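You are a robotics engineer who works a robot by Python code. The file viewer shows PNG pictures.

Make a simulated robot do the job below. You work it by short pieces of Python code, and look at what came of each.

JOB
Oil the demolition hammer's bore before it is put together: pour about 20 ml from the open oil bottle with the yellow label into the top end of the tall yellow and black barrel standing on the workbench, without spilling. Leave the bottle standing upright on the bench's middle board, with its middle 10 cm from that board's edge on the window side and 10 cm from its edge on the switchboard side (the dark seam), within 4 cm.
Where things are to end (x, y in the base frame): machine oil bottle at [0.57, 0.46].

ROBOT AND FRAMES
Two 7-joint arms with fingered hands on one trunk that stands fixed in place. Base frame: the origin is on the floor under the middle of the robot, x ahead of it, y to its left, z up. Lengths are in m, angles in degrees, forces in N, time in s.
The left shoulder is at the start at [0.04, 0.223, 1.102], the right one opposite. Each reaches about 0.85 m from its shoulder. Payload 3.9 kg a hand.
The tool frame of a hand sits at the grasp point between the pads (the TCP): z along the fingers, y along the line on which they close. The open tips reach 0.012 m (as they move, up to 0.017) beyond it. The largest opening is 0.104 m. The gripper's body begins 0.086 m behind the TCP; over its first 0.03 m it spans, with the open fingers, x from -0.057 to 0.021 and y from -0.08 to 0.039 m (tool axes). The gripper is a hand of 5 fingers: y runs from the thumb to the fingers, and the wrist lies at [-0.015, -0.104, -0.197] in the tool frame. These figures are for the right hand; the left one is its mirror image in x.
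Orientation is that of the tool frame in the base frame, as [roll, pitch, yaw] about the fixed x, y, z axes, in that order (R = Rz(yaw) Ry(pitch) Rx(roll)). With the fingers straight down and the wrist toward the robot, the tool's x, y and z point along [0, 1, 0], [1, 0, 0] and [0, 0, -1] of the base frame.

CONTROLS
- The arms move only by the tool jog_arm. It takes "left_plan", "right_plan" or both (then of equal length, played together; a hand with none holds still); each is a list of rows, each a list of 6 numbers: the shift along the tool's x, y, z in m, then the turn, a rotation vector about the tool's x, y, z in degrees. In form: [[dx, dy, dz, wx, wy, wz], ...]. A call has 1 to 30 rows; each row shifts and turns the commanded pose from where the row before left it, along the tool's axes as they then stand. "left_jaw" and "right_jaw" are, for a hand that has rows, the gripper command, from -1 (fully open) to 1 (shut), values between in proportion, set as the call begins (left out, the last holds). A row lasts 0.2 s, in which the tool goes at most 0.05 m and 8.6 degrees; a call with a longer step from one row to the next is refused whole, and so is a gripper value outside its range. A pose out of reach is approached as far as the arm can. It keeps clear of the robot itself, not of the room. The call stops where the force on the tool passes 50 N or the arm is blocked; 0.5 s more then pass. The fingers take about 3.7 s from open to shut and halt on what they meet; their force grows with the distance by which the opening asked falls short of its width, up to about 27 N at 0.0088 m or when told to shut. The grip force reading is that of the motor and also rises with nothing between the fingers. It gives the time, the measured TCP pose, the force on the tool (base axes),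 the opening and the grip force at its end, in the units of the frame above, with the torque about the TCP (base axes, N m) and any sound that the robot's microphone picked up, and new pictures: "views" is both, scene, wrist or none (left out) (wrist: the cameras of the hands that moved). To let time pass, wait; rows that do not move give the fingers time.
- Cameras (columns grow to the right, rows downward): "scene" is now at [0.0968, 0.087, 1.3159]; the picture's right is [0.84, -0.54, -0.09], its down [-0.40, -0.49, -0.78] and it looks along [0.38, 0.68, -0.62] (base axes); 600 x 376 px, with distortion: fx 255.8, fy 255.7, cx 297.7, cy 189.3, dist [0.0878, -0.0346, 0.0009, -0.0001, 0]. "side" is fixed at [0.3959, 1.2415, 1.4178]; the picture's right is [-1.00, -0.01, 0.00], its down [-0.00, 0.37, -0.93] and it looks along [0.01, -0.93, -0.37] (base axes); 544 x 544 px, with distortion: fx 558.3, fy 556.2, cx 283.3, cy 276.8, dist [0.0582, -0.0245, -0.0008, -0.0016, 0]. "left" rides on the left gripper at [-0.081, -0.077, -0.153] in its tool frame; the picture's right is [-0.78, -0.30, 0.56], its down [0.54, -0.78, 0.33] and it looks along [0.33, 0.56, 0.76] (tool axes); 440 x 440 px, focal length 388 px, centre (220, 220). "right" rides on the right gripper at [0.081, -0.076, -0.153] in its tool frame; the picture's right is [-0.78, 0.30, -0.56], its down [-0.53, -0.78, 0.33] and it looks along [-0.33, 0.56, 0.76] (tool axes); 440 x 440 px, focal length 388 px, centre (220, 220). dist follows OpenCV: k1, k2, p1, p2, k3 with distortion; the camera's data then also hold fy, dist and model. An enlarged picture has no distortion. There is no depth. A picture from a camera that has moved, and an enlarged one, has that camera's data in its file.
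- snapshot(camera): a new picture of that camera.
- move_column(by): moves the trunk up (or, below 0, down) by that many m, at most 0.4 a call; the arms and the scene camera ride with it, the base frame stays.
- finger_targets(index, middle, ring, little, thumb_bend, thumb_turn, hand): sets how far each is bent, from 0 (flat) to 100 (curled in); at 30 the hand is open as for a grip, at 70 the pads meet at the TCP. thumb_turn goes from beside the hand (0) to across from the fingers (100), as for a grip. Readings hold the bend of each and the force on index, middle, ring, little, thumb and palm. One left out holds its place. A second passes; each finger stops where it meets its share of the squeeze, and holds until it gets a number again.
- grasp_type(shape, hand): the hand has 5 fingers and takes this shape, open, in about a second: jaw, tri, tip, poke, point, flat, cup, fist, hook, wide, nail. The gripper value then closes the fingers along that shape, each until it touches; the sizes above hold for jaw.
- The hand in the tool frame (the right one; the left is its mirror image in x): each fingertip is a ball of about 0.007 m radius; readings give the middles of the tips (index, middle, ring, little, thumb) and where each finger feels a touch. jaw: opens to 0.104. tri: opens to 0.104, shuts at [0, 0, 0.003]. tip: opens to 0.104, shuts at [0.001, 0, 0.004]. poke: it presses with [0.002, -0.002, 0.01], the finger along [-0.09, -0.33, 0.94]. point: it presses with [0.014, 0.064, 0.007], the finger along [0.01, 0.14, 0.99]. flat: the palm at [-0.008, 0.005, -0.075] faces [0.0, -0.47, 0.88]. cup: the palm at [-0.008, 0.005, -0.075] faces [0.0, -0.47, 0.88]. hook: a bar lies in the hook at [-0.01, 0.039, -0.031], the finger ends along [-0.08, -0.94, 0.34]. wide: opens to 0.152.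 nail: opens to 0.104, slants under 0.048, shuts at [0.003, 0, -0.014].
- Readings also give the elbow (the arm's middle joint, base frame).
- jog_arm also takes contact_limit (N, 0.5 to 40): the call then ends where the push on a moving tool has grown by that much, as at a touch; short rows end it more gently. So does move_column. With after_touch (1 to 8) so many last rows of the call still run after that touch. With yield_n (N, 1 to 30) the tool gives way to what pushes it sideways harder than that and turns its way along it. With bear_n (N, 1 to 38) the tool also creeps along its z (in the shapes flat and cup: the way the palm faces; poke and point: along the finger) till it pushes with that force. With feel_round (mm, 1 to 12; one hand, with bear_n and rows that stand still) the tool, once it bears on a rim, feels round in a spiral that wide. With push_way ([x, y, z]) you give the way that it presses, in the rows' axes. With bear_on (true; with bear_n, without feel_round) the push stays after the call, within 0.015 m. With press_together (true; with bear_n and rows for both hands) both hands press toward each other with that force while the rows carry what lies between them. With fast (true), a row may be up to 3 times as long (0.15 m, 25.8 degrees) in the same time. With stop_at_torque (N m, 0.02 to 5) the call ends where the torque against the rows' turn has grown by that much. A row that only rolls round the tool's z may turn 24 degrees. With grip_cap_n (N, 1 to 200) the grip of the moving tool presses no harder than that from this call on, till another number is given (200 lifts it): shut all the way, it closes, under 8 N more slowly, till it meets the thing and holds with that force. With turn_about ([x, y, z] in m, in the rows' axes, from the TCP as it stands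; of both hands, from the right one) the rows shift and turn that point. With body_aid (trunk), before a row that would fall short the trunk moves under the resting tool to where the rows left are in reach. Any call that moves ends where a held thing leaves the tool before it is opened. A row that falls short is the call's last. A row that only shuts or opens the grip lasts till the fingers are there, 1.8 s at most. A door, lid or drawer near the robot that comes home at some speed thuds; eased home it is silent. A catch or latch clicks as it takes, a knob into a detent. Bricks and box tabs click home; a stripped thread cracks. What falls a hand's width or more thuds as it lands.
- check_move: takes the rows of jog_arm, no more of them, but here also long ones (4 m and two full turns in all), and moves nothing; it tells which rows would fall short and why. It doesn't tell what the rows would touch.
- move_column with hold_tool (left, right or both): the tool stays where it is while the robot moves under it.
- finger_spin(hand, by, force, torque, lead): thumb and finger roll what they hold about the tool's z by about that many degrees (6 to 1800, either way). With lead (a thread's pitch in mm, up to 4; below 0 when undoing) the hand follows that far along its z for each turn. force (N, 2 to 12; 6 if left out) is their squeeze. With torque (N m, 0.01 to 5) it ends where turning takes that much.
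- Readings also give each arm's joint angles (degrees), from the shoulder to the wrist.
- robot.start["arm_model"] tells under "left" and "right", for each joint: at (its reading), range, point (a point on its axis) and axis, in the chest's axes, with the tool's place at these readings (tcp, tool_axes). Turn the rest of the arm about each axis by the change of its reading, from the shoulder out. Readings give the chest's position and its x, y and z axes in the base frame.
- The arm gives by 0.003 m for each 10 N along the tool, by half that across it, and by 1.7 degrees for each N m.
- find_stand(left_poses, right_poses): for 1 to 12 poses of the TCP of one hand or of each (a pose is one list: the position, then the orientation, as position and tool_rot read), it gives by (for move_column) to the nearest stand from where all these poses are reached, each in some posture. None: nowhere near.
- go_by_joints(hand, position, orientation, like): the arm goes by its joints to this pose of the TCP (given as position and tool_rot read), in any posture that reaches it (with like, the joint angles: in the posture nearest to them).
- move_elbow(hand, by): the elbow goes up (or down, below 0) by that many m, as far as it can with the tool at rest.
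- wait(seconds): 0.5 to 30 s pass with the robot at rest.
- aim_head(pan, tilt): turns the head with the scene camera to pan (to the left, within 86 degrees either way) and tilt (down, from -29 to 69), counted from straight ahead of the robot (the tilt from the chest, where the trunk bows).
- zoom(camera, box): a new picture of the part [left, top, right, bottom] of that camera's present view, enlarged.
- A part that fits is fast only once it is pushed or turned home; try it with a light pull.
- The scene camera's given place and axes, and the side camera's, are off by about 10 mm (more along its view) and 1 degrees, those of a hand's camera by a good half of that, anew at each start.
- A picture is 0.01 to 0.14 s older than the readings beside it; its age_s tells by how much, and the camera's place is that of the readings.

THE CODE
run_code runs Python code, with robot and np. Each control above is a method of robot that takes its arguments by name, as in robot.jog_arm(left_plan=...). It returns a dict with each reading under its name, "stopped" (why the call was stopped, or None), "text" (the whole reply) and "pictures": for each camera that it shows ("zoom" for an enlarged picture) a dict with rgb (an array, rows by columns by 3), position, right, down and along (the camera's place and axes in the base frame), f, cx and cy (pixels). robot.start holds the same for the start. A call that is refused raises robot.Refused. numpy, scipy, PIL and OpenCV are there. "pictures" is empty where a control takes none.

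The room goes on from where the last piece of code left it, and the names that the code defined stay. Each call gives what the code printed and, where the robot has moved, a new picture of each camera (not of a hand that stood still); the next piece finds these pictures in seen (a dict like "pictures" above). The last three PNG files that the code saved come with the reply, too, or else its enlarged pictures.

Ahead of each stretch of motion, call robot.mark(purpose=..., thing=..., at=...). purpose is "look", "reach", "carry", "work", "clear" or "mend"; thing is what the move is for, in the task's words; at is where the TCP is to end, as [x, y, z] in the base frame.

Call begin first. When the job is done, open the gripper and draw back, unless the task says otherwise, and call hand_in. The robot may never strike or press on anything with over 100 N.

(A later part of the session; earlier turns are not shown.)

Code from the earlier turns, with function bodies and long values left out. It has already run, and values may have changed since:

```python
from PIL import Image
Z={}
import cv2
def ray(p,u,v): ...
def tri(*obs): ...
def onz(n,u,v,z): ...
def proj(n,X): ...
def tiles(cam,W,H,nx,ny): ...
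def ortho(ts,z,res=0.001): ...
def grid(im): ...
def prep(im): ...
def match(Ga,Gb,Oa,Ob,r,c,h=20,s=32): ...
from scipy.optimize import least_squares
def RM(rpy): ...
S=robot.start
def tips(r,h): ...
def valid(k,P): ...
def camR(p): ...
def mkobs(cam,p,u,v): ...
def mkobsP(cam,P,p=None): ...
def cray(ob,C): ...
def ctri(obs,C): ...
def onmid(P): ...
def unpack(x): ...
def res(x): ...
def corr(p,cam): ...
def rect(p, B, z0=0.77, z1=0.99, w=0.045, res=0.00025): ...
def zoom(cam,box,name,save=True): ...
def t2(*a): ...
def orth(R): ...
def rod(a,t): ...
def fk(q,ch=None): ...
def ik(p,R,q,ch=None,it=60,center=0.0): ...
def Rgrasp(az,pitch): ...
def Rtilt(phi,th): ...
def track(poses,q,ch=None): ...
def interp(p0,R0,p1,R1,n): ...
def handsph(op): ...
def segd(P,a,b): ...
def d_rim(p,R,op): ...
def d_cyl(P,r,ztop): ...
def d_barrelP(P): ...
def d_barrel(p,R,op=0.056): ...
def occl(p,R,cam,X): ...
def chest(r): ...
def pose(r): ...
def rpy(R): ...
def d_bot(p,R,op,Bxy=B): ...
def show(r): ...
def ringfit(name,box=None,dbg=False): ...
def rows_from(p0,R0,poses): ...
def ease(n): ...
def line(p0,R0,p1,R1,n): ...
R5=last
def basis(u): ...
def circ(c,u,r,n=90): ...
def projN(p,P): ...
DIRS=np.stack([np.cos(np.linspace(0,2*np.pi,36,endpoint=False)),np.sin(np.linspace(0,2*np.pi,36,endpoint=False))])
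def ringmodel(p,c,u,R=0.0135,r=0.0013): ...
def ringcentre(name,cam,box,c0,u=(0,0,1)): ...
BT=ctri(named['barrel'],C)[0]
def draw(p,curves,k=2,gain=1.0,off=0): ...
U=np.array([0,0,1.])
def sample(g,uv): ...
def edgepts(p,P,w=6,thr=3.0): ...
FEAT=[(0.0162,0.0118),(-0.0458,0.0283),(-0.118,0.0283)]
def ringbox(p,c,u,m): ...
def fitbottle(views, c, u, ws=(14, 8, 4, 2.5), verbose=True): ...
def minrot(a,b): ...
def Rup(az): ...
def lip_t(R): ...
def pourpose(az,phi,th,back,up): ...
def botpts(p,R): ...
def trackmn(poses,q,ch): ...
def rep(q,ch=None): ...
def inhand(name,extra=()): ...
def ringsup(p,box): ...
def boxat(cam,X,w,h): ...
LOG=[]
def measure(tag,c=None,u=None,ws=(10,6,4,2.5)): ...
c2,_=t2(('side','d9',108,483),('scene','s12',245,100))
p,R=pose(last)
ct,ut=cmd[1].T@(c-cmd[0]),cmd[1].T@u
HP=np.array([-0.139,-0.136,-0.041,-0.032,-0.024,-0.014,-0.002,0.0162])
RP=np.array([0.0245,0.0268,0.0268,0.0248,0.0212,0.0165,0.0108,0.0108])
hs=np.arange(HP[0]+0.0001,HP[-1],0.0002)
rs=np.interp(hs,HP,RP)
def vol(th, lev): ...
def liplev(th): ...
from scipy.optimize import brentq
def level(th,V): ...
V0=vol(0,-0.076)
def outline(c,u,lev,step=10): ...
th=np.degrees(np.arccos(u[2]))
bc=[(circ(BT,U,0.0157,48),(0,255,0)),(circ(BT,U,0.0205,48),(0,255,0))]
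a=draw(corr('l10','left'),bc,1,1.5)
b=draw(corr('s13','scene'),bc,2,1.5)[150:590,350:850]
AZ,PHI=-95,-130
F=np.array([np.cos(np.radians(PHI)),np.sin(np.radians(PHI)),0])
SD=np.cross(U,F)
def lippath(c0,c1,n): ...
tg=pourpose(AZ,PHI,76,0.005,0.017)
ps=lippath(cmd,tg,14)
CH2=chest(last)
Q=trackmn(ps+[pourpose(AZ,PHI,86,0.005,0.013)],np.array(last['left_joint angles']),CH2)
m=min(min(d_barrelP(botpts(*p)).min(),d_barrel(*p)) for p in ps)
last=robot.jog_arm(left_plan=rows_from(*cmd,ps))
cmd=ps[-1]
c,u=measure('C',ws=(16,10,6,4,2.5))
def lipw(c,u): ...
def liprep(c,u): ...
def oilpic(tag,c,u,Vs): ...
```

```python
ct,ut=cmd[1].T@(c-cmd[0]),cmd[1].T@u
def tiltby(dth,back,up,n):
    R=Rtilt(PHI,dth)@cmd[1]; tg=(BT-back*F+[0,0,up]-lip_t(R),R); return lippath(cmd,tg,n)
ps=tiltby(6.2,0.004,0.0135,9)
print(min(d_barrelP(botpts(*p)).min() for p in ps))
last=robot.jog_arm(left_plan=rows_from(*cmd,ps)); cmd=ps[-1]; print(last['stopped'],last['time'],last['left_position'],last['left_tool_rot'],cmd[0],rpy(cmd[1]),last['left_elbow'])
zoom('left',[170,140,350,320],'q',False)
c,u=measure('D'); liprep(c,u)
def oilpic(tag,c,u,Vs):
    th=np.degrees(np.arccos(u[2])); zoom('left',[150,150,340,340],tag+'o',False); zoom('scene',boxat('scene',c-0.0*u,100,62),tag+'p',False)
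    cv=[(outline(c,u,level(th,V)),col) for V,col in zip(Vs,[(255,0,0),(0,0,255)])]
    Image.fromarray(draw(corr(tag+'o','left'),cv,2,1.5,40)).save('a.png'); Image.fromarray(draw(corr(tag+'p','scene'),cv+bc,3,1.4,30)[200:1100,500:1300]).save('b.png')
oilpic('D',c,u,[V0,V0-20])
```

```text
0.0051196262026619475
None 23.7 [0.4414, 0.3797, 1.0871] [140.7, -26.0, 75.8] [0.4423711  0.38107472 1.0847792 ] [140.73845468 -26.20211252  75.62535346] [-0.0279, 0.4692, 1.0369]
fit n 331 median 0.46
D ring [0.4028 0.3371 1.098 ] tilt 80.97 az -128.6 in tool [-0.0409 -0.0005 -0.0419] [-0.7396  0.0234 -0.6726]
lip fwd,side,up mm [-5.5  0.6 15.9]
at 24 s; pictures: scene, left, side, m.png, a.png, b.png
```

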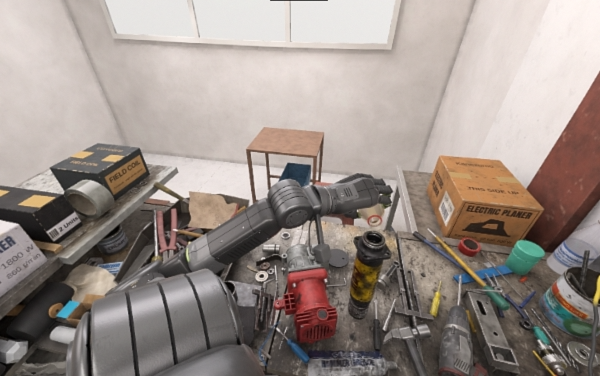

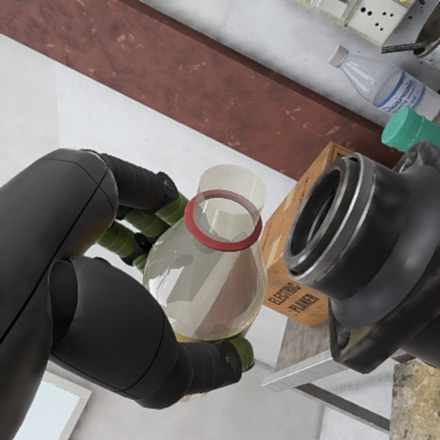

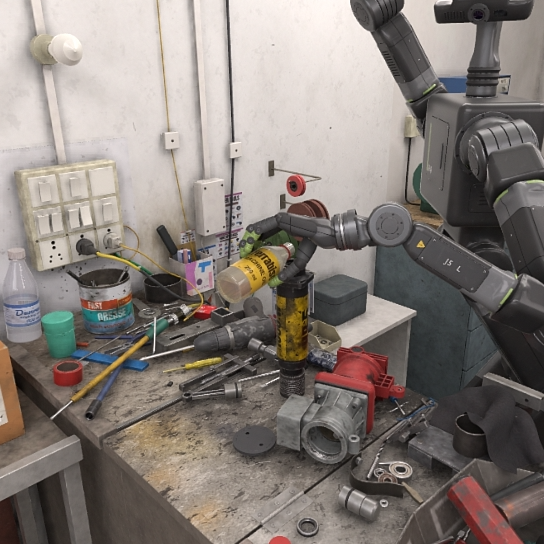

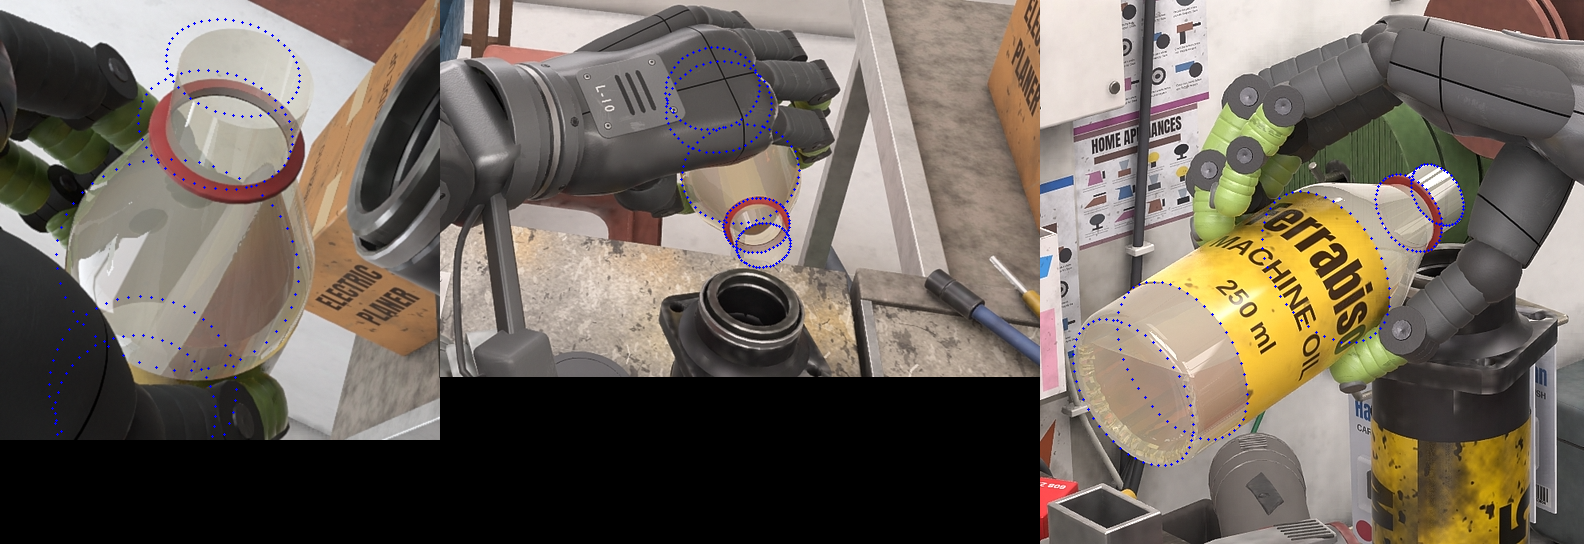

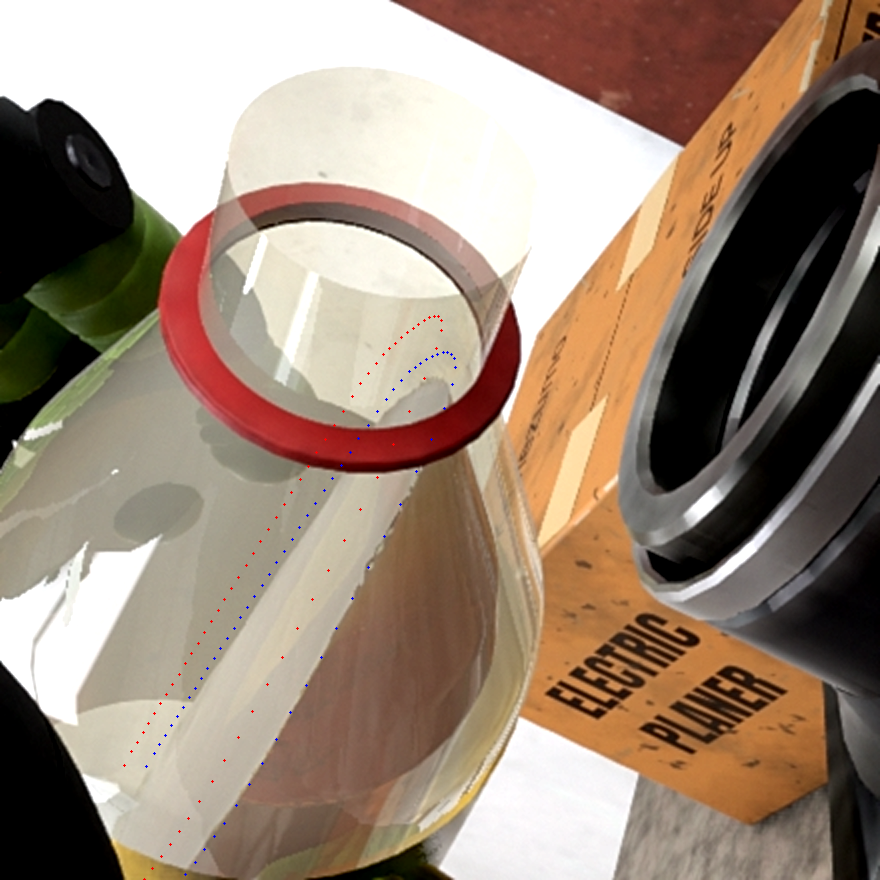

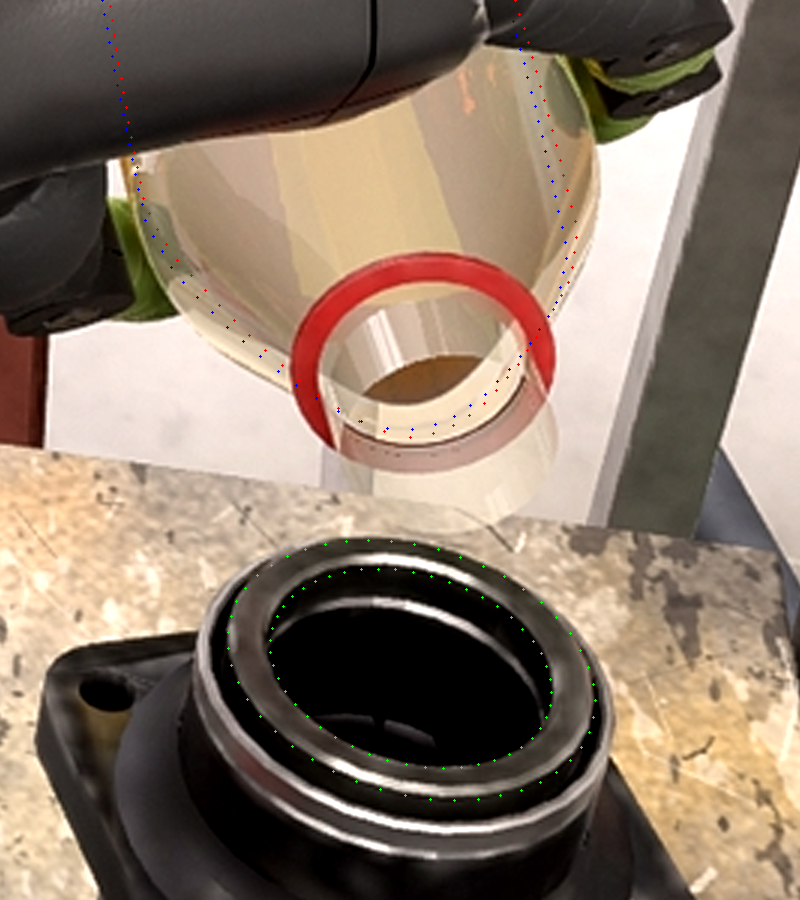

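```python
def handcam(name,r,cm):
    # the hand camera's picture, placed by the commanded pose in place of the noisy reading
    p=corr(name,'left'); pm,Rm=pose(r); D=cm[1]@Rm.T
    p['position']=cm[0]+D@(p['position']-pm)
    for k in('right','down','along'): p[k]=D@p[k]
    return p
def ta(u): return np.degrees(np.arccos(u[2])),np.degrees(np.arctan2(u[1],u[0]))
ST={}
def analyse(tag,r,cm):
    c0,u0=cm[0]+cm[1]@ct,cm[1]@ut
    ph=handcam(tag+'l',r,cm)
    ch,uh=fitbottle([(ph,[0,1],True)],c0,u0,ws=(16,10,6,4,2.5),verbose=False)
    cw,uw=fitbottle([(corr(tag+'s','scene'),[0,1],True),(corr(tag+'d','side'),[0,1,2],False)],c0,u0,ws=(10,6,4,2.5),verbose=False)
    print(tag,'hand',ch.round(4),np.round(ta(uh),2),'in tool',(cm[1].T@(ch-cm[0])).round(4),(cm[1].T@uh).round(4),'| fixed',cw.round(4),np.round(ta(uw),2)); liprep(cw,uw)
    ST[tag]=dict(r=r,cm=cm,ch=ch,uh=uh,cw=cw,uw=uw); return ST[tag]
s=analyse('D',last,cmd)
def oilov(tag,Vs,u=None,k=2):
    s=ST[tag]; c=s['ch']; u=s['uw'] if u is None else u; th=ta(u)[0]; ph=handcam(tag+'o',s['r'],s['cm'])
    cv=[(outline(c,u,level(th,V)),col) for V,col in zip(Vs,[(255,0,0),(0,0,255)])]+[(circ(c+u*h,u,r,48),(0,150,0)) for h,r in FEAT[:2]]
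    return draw(ph,cv,k,1.5,40)
Image.fromarray(oilov('D',[V0,V0-20])).save('a.png')
```

```text
D hand [0.3948 0.3348 1.0942] [  81.2  -128.23] in tool [-0.0466 -0.0056 -0.0477] [-0.7434  0.0299 -0.6682] | fixed [0.4028 0.3372 1.098 ] [  80.99 -128.65]
lip fwd,side,up mm [-5.5  0.4 15.9]
at 24 s; pictures: a.png
```

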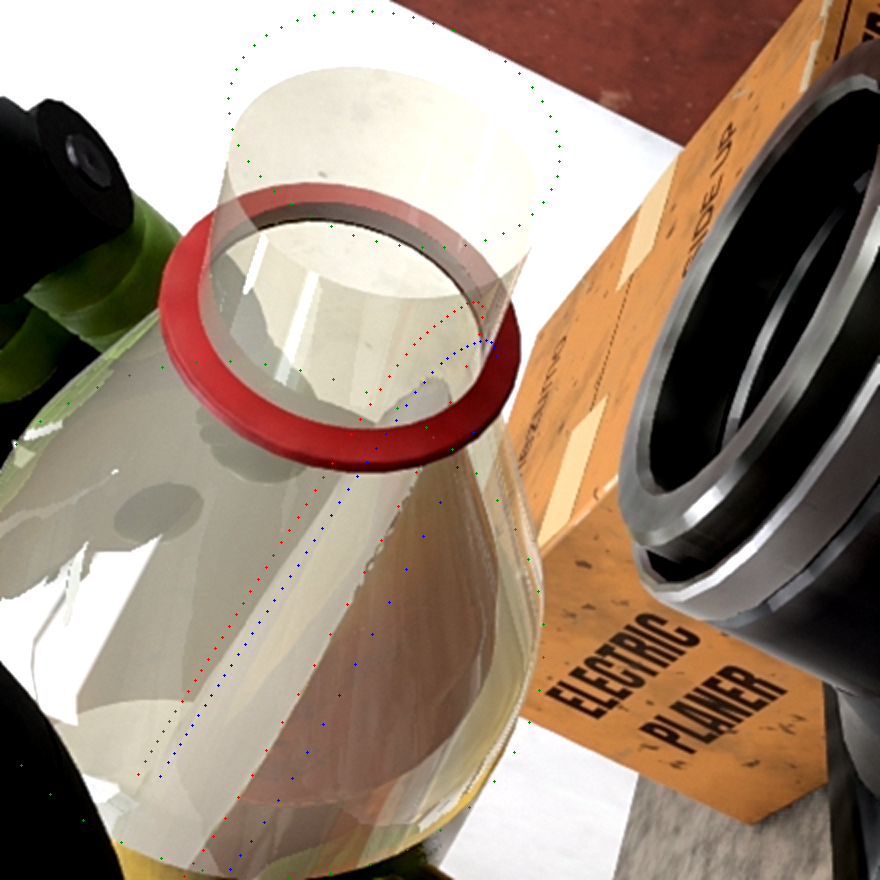

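```python
def curves2d(p,c,u,a):
    a2=a-u*(a@u); a2/=np.linalg.norm(a2); t=np.linspace(0,2*np.pi,120,endpoint=False); E=np.outer(np.cos(t),a2)+np.outer(np.sin(t),np.cross(u,a2))
    out=[projN(p,c+u*h+r*E) for h,r in FEAT[:2]]
    uv=projN(p,c+0.0135*E); tt=np.roll(uv,-1,0)-np.roll(uv,1,0); tt/=np.linalg.norm(tt,axis=1)[:,None]; n=np.stack([tt[:,1],-tt[:,0]],1); n*=np.sign(((uv-uv.mean(0))*n).sum(1))[:,None]
    out.append(uv+n*0.0013*p['f']/((c-p['position'])@p['along'])); return out
def edge2d(g,uv,w,thr=2.0):
    t=np.roll(uv,-1,0)-np.roll(uv,1,0); t/=np.linalg.norm(t,axis=1)[:,None]; n=np.stack([t[:,1],-t[:,0]],1)
    s=np.arange(-w,w+0.01,0.25); pr=sum(sample(g,uv[:,None]+n[:,None]*s[None,:,None]+k*t[:,None]) for k in(-1.5,0,1.5))/3
    gr=np.linalg.norm(pr[:,4:]-pr[:,:-4],axis=2); i=gr.argmax(1); h,wd=g.shape[:2]
    return uv+n*s[2:-2][i][:,None],n,(gr.max(1)>thr)&(i>0)&(i<gr.shape[1]-1)&(uv[:,0]>3)&(uv[:,0]<wd-3)&(uv[:,1]>3)&(uv[:,1]<h-3)
def fithand(p,c,u,ws=(12,8,5,3,2.5),freeu=True):
    g=cv2.GaussianBlur(p['rgb'].astype(np.float32),(0,0),1.0)
    for k,w in enumerate(ws):
        a,b=basis(u); ed=[edge2d(g,uv,w) for uv in curves2d(p,c,u,a)]
        def f(x):
            u2=u+a*x[3]+b*x[4];u2/=np.linalg.norm(u2)
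            return np.concatenate([((uv-e)*n).sum(1)[ok] for uv,(e,n,ok) in zip(curves2d(p,c+x[:3],u2,a),ed)])
        nf=5 if (freeu and k>=2) else 3
        s=least_squares(lambda x:f(np.r_[x,np.zeros(5-nf)]),np.zeros(nf),loss='cauchy',f_scale=max(0.7,w/4),x_scale=([.001]*3+[.02]*2)[:nf]); x=np.r_[s.x,np.zeros(5-nf)]
        c=c+x[:3];u=u+a*x[3]+b*x[4];u/=np.linalg.norm(u)
    return c,u,np.median(np.abs(s.fun))
cth=np.array([-0.0424,0.0,-0.043])
def analyse(tag,r,cm):
    global cth
    c0,u0=cm[0]+cm[1]@ct,cm[1]@ut
    cw,uw=fitbottle([(corr(tag+'s','scene'),[0,1],True),(corr(tag+'d','side'),[0,1,2],False)],c0,u0,ws=(10,6,4,2.5),verbose=False)
    ph=handcam(tag+'l',r,cm); ch,uh,e=fithand(ph,cm[0]+cm[1]@cth,uw); cth=cm[1].T@(ch-cm[0])
    print(tag,'hand',ch.round(4),np.round(ta(uh),2),e.round(2),'in tool',cth.round(4),(cm[1].T@uh).round(4),'| fixed',cw.round(4),np.round(ta(uw),2)); liprep(cw,uw)
    ST[tag]=dict(r=r,cm=cm,ch=ch,uh=uh,cw=cw,uw=uw); return ST[tag]
s=analyse('D',last,cmd)
Image.fromarray(oilov('D',[V0,V0-20],u=s['uh'])).save('a.png')
```

```text
D hand [0.4126 0.3389 1.0938] [  81.89 -128.82] 0.86 in tool [-0.0393  0.0044 -0.0344] [-0.7463  0.0147 -0.6654] | fixed [0.4028 0.3372 1.098 ] [  80.99 -128.65]
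lip fwd,side,up mm [-5.5  0.4 15.9]
at 24 s; pictures: a.png
```

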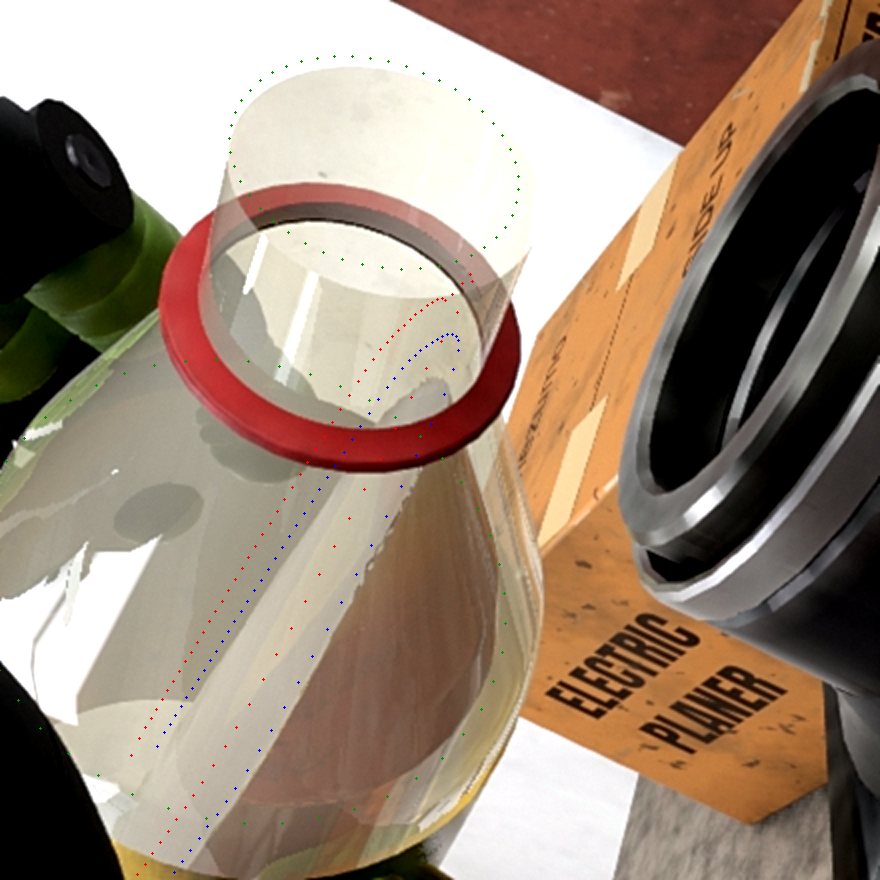

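```python
for n,r in [('left0',S),('l5',R5),('Dl',last)]:
    pm,Rm=pose(r); print(n,(Rm.T@(Z[n]['position']-pm)).round(4),(Rm.T@camR(Z[n])).T.round(4).tolist())
pm,Rm=pose(S); CAMP=Rm.T@(Z['left0']['position']-pm); CAMR=Rm.T@camR(Z['left0'])
def handcam(name,r,cm):
    p=dict(Z[name]); p['position']=cm[0]+cm[1]@CAMP; p['right'],p['down'],p['along']=(cm[1]@CAMR).T; return corr(p,'left')
cC,uC=[(l[2],l[3]) for l in LOG if l[0]=='C'][0]
pc=corr('Cl','left'); c1,u1,e=fithand(pc,cC,uC,ws=(4,3,3,2.5)); print(c1,ta(u1),e)
ph=handcam('Dl',last,cmd); c0=ph['position']+camR(ph)@(camR(pc).T@(c1-pc['position'])); cth=cmd[1].T@(c0-cmd[0]); uth=cmd[1].T@camR(ph)@camR(pc).T@u1; print(cth,uth)
def analyse(tag,r,cm):
    global cth,uth
    c0,u0=cm[0]+cm[1]@ct,cm[1]@ut
    cw,uw=fitbottle([(corr(tag+'s','scene'),[0,1],True),(corr(tag+'d','side'),[0,1,2],False)],c0,u0,ws=(10,6,4,2.5),verbose=False)
    ph=handcam(tag+'l',r,cm); ch,uh,e=fithand(ph,cm[0]+cm[1]@cth,cm[1]@uth,ws=(5,4,3,2.5,2)); cth=cm[1].T@(ch-cm[0]); uth=cm[1].T@uh
    print(tag,'hand',ch.round(4),np.round(ta(uh),2),e.round(2),'in tool',cth.round(4),uth.round(4),'| fixed',cw.round(4),np.round(ta(uw),2)); liprep(cw,uw)
    ST[tag]=dict(r=r,cm=cm,ch=ch,uh=uh,cw=cw,uw=uw); return ST[tag]
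s=analyse('D',last,cmd)
Image.fromarray(oilov('D',[V0,V0-20],u=s['uh'])).save('a.png')
```

```text
left0 [-0.0804 -0.0766 -0.1521] [[-0.7758, -0.2972, 0.5566], [0.536, -0.7758, 0.3329], [0.3329, 0.5566, 0.7612]]
l5 [-0.0804 -0.0771 -0.1528] [[-0.7748, -0.2966, 0.5583], [0.5354, -0.7774, 0.3301], [0.3362, 0.5547, 0.7612]]
Dl [-0.0805 -0.0796 -0.1501] [[-0.7765, -0.2958, 0.5563], [0.5341, -0.7775, 0.332], [0.3343, 0.5549, 0.7618]]
[0.39945152 0.33593109 1.09732226] (np.float64(75.44897312929395), np.float64(-128.48205215039098)) 0.39246616416935753
[-0.04222934 -0.00126091 -0.04458201] [-0.74707142  0.01692435 -0.66452829]
D hand [0.4012 0.3371 1.0961] [  81.56 -128.27] 0.32 in tool [-0.0423 -0.0012 -0.0442] [-0.7466  0.0258 -0.6647] | fixed [0.4028 0.3372 1.098 ] [  80.99 -128.65]
lip fwd,side,up mm [-5.5  0.4 15.9]
at 24 s; pictures: a.png
```

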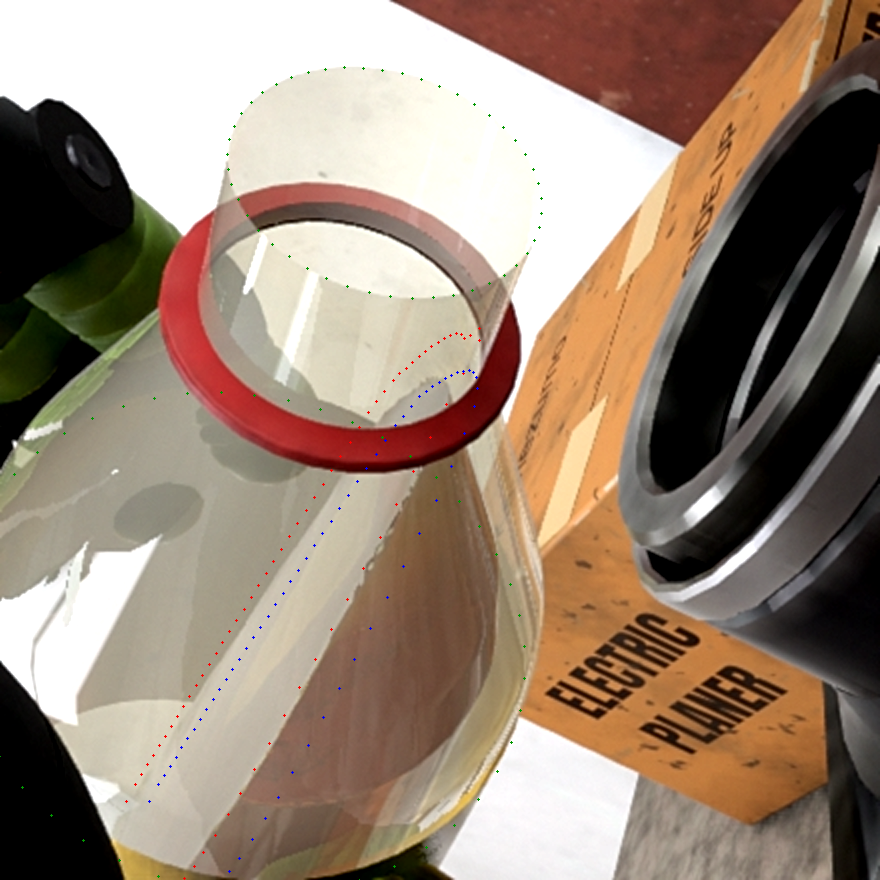

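```python
def step(tag,dth,back=0.004,up=0.0145,n=5,hold=0,Vs=None):
    global last,cmd,ct,ut
    s=ST[list(ST)[-1]]; ct,ut=cmd[1].T@(s['cw']-cmd[0]),cmd[1].T@s['uw']
    ps=tiltby(dth,back,up,n); ps+=[ps[-1]]*hold
    assert min(d_barrelP(botpts(*p)).min() for p in ps)>0.003
    last=robot.jog_arm(left_plan=rows_from(*cmd,ps)); cmd=ps[-1]; print(last['stopped'],last['time'],last['left_tool_rot'],rpy(cmd[1]).round(2),last['left_elbow'])
    look(tag,Vs)
BS=boxat('scene',s['cw']-0.02*s['uw'],130,82); BD=boxat('side',s['cw']-0.055*s['uw'],110,110)
def look(tag,Vs=None):
    zoom('left',[150,150,340,340],tag+'o',False); zoom('left',[110,150,330,370],tag+'l',False); zoom('scene',BS,tag+'s',False); zoom('side',BD,tag+'d',False)
    s=analyse(tag,last,cmd)
    Image.fromarray(oilov(tag,Vs or [V0,V0-20],u=s['uh'])).save('a.png')
    Image.fromarray(np.hstack([cv2.resize(Z[tag+'s']['rgb'][100:372,200:440],None,fx=2,fy=2,interpolation=cv2.INTER_CUBIC),Z[tag+'d']['rgb']])).save('b.png')
step('E',2.0)
```

```text
None 25.4 [140.0, -27.9, 76.1] [139.76 -28.    76.07] [-0.0291, 0.4658, 1.0308]
E hand [0.3998 0.336  1.0952] [  83.57 -128.18] 0.27 in tool [-0.0424 -0.0012 -0.0442] [-0.7473  0.0271 -0.6639] | fixed [0.4014 0.3359 1.0963] [  83.   -128.57]
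lip fwd,side,up mm [-4.   0.2 13.5]
at 26 s; pictures: scene, side, a.png, b.png
```

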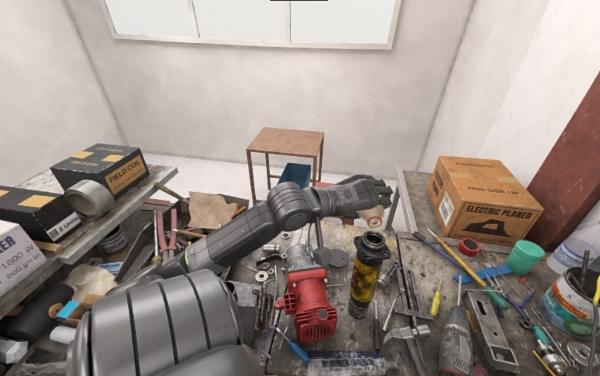

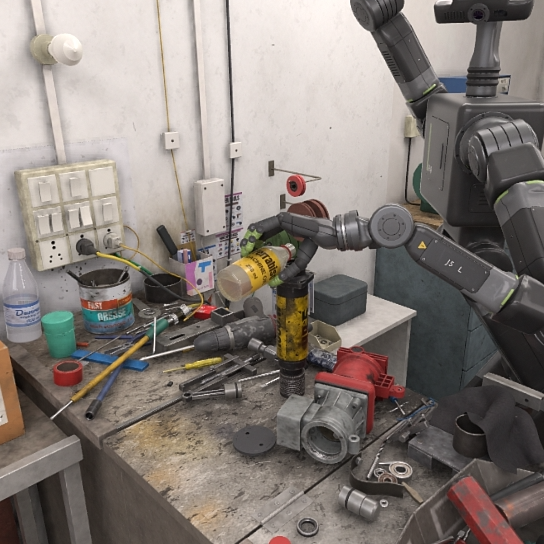

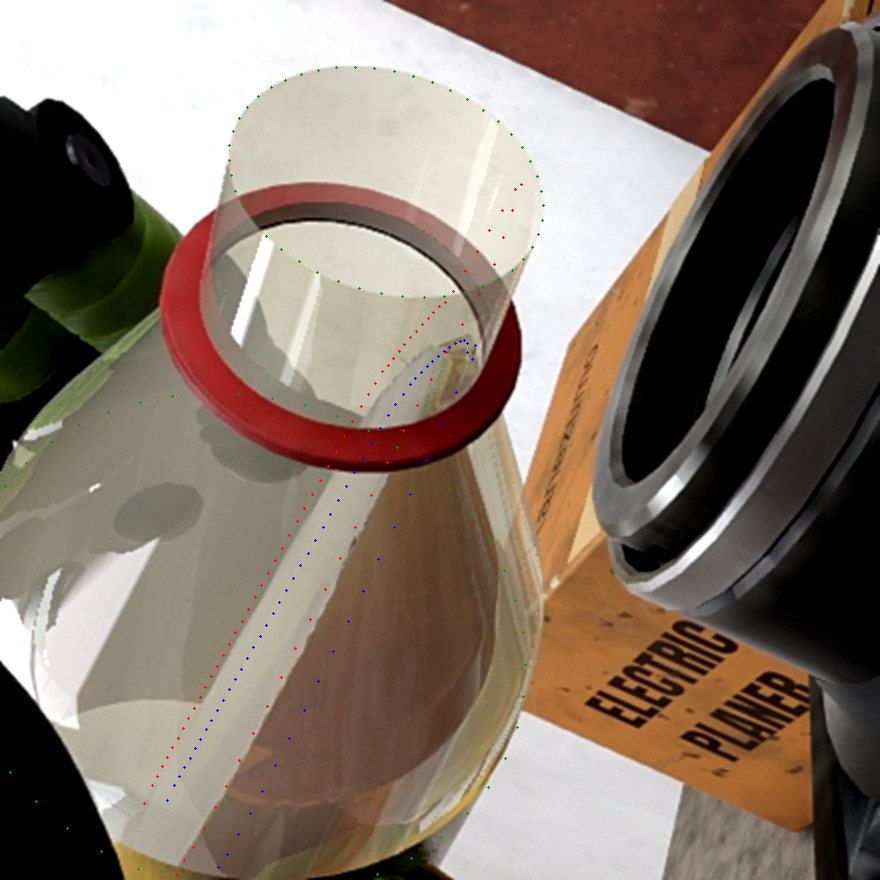

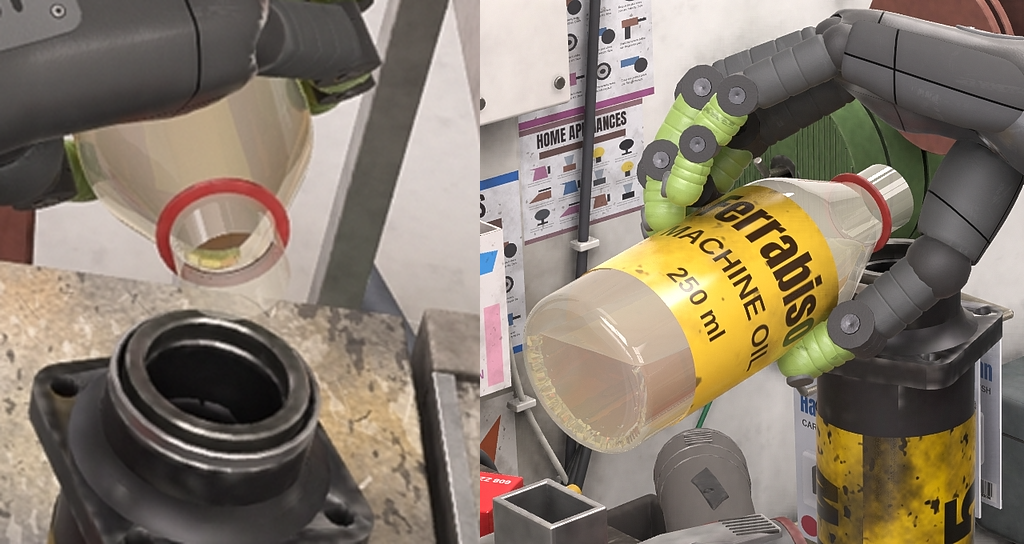

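```python
def oilV(tag):
    s=ST[tag]; ph=handcam(tag+'o',s['r'],s['cm']); c,u=s['ch'],s['uh']; th=ta(u)[0]
    g=cv2.GaussianBlur(ph['rgb'][...,1].astype(np.float32),(0,0),0.8)
    t=np.radians(th); up=U-u*u[2]; up/=np.linalg.norm(up); sd=np.cross(u,up); sd*=np.sign(sd@(ph['position']-c))
    out=[]
    for h0,h1 in [(-0.026,-0.012),(-0.042,-0.028),(-0.062,-0.048)]:
        h=np.linspace(h0,h1,40); r=np.interp(h,HP,RP); Vs=np.arange(95,160,0.5); pr=[]
        for V in Vs:
            d=(level(th,V)-h*np.cos(t))/np.sin(t); w=np.sqrt(np.maximum(r*r-d*d,0)); P=c+np.outer(h,u)+np.outer(d,up)+np.outer(w,sd)
            pr.append(sample(g,projN(ph,P)[None]).mean())
        pr=np.array(pr); gr=pr[4:]-pr[:-4]; out.append(float(Vs[2:-2][gr.argmax()]))
    return out
print(oilV('D'),oilV('E'))
step('F',1.5,up=0.0135); print(oilV('F'))
```

```text
[139.0, 140.5, 135.5] [138.0, 141.0, 130.0]
None 27.2 [139.0, -29.2, 76.6] [139.   -29.35  76.43] [-0.0291, 0.4658, 1.0308]
F hand [0.3994 0.3359 1.0956] [  85.11 -128.14] 0.31 in tool [-0.0425 -0.0013 -0.0442] [-0.748   0.0273 -0.6631] | fixed [0.4012 0.3361 1.0981] [  84.58 -128.55]
lip fwd,side,up mm [-4.3 -0.  14.8]
[137.0, 139.0, 111.5]
at 28 s; pictures: scene, left, side, a.png, b.png
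```

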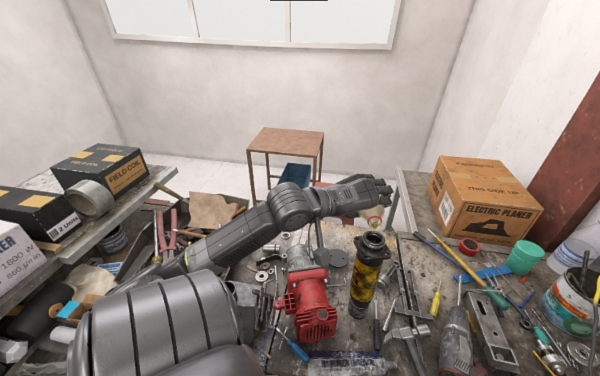

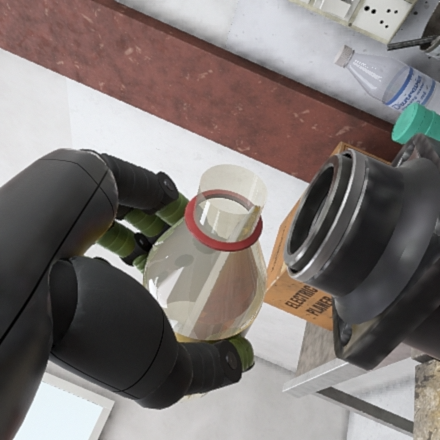

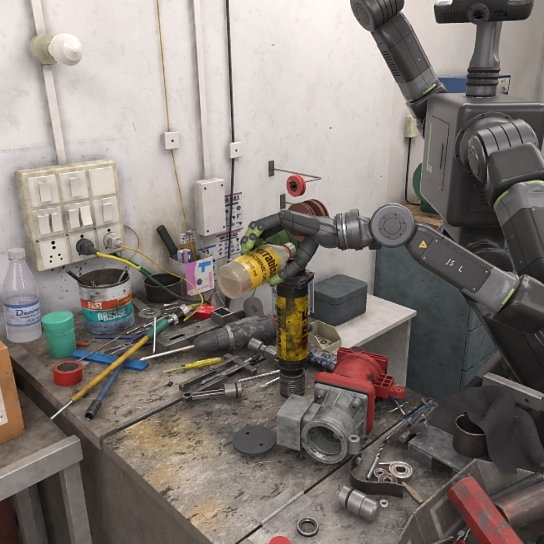

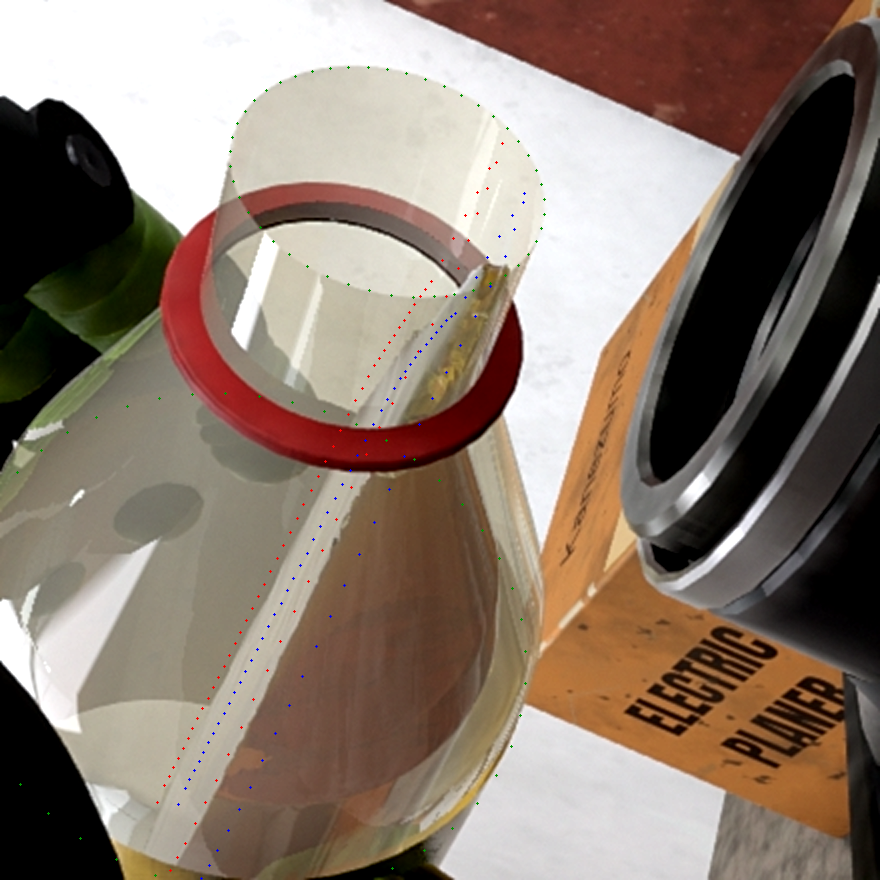

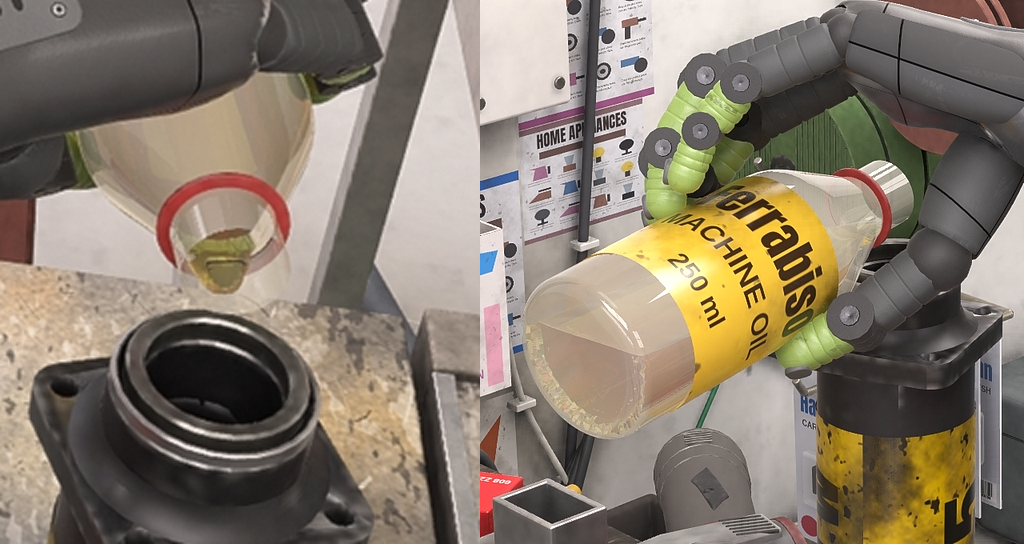

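```python
step('G',1.0,back=0.0025,up=0.013); print(oilV('G'))
```

```text
None 29.5 [138.6, -30.3, 76.8] [138.49 -30.24  76.69] [-0.0363, 0.4605, 1.0278]
G hand [0.3982 0.3344 1.094 ] [  86.2 -128.1] 0.42 in tool [-0.0426 -0.0013 -0.0442] [-0.7492  0.027  -0.6618] | fixed [0.4004 0.334  1.0956] [  85.84 -128.52]
lip fwd,side,up mm [-2.4  0.7 12. ]
[137.0, 137.5, 111.5]
at 32 s; pictures: scene, side, a.png, b.png
```

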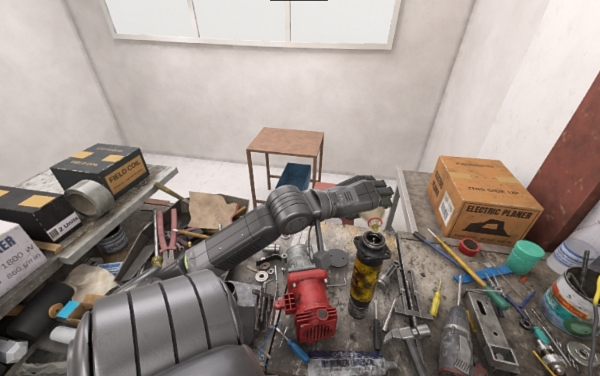

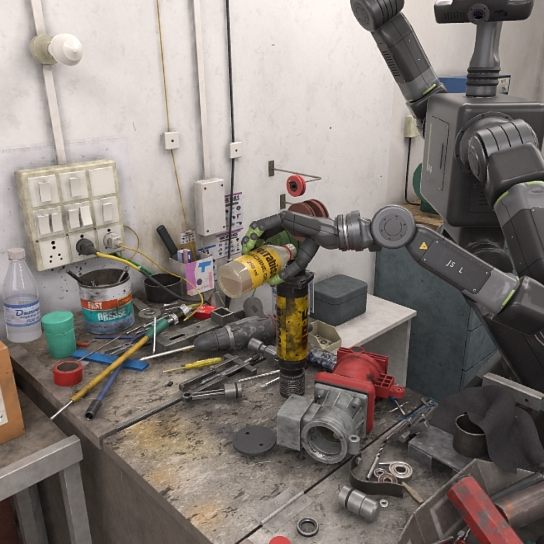

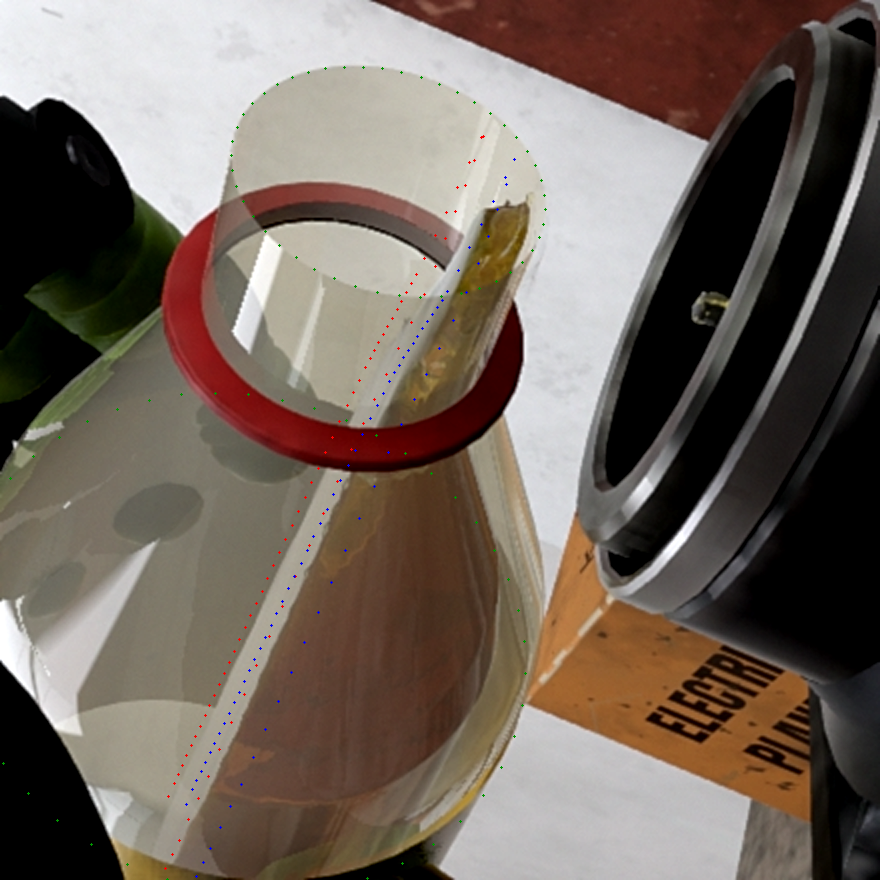

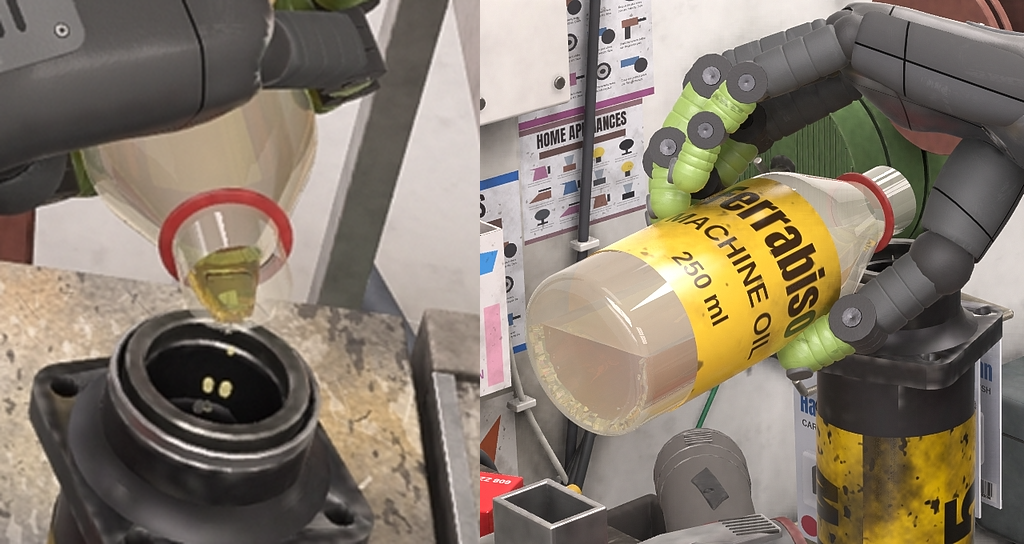

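```python
step('H',1.3,back=0.003,up=0.0125); print(oilV('H'))
```

```text
None 37.2 [138.1, -31.3, 77.0] [137.8  -31.4   77.04] [-0.0336, 0.4646, 1.0295]
H hand [0.3979 0.3352 1.0947] [  87.45 -128.06] 0.46 in tool [-0.0426 -0.0013 -0.0442] [-0.749  0.028 -0.662] | fixed [0.4004 0.336  1.0969] [  86.97 -128.44]
lip fwd,side,up mm [-4.1 -0.6 13. ]
[128.5, 129.5, 100.5]
at 40 s; pictures: scene, side, a.png, b.png
```

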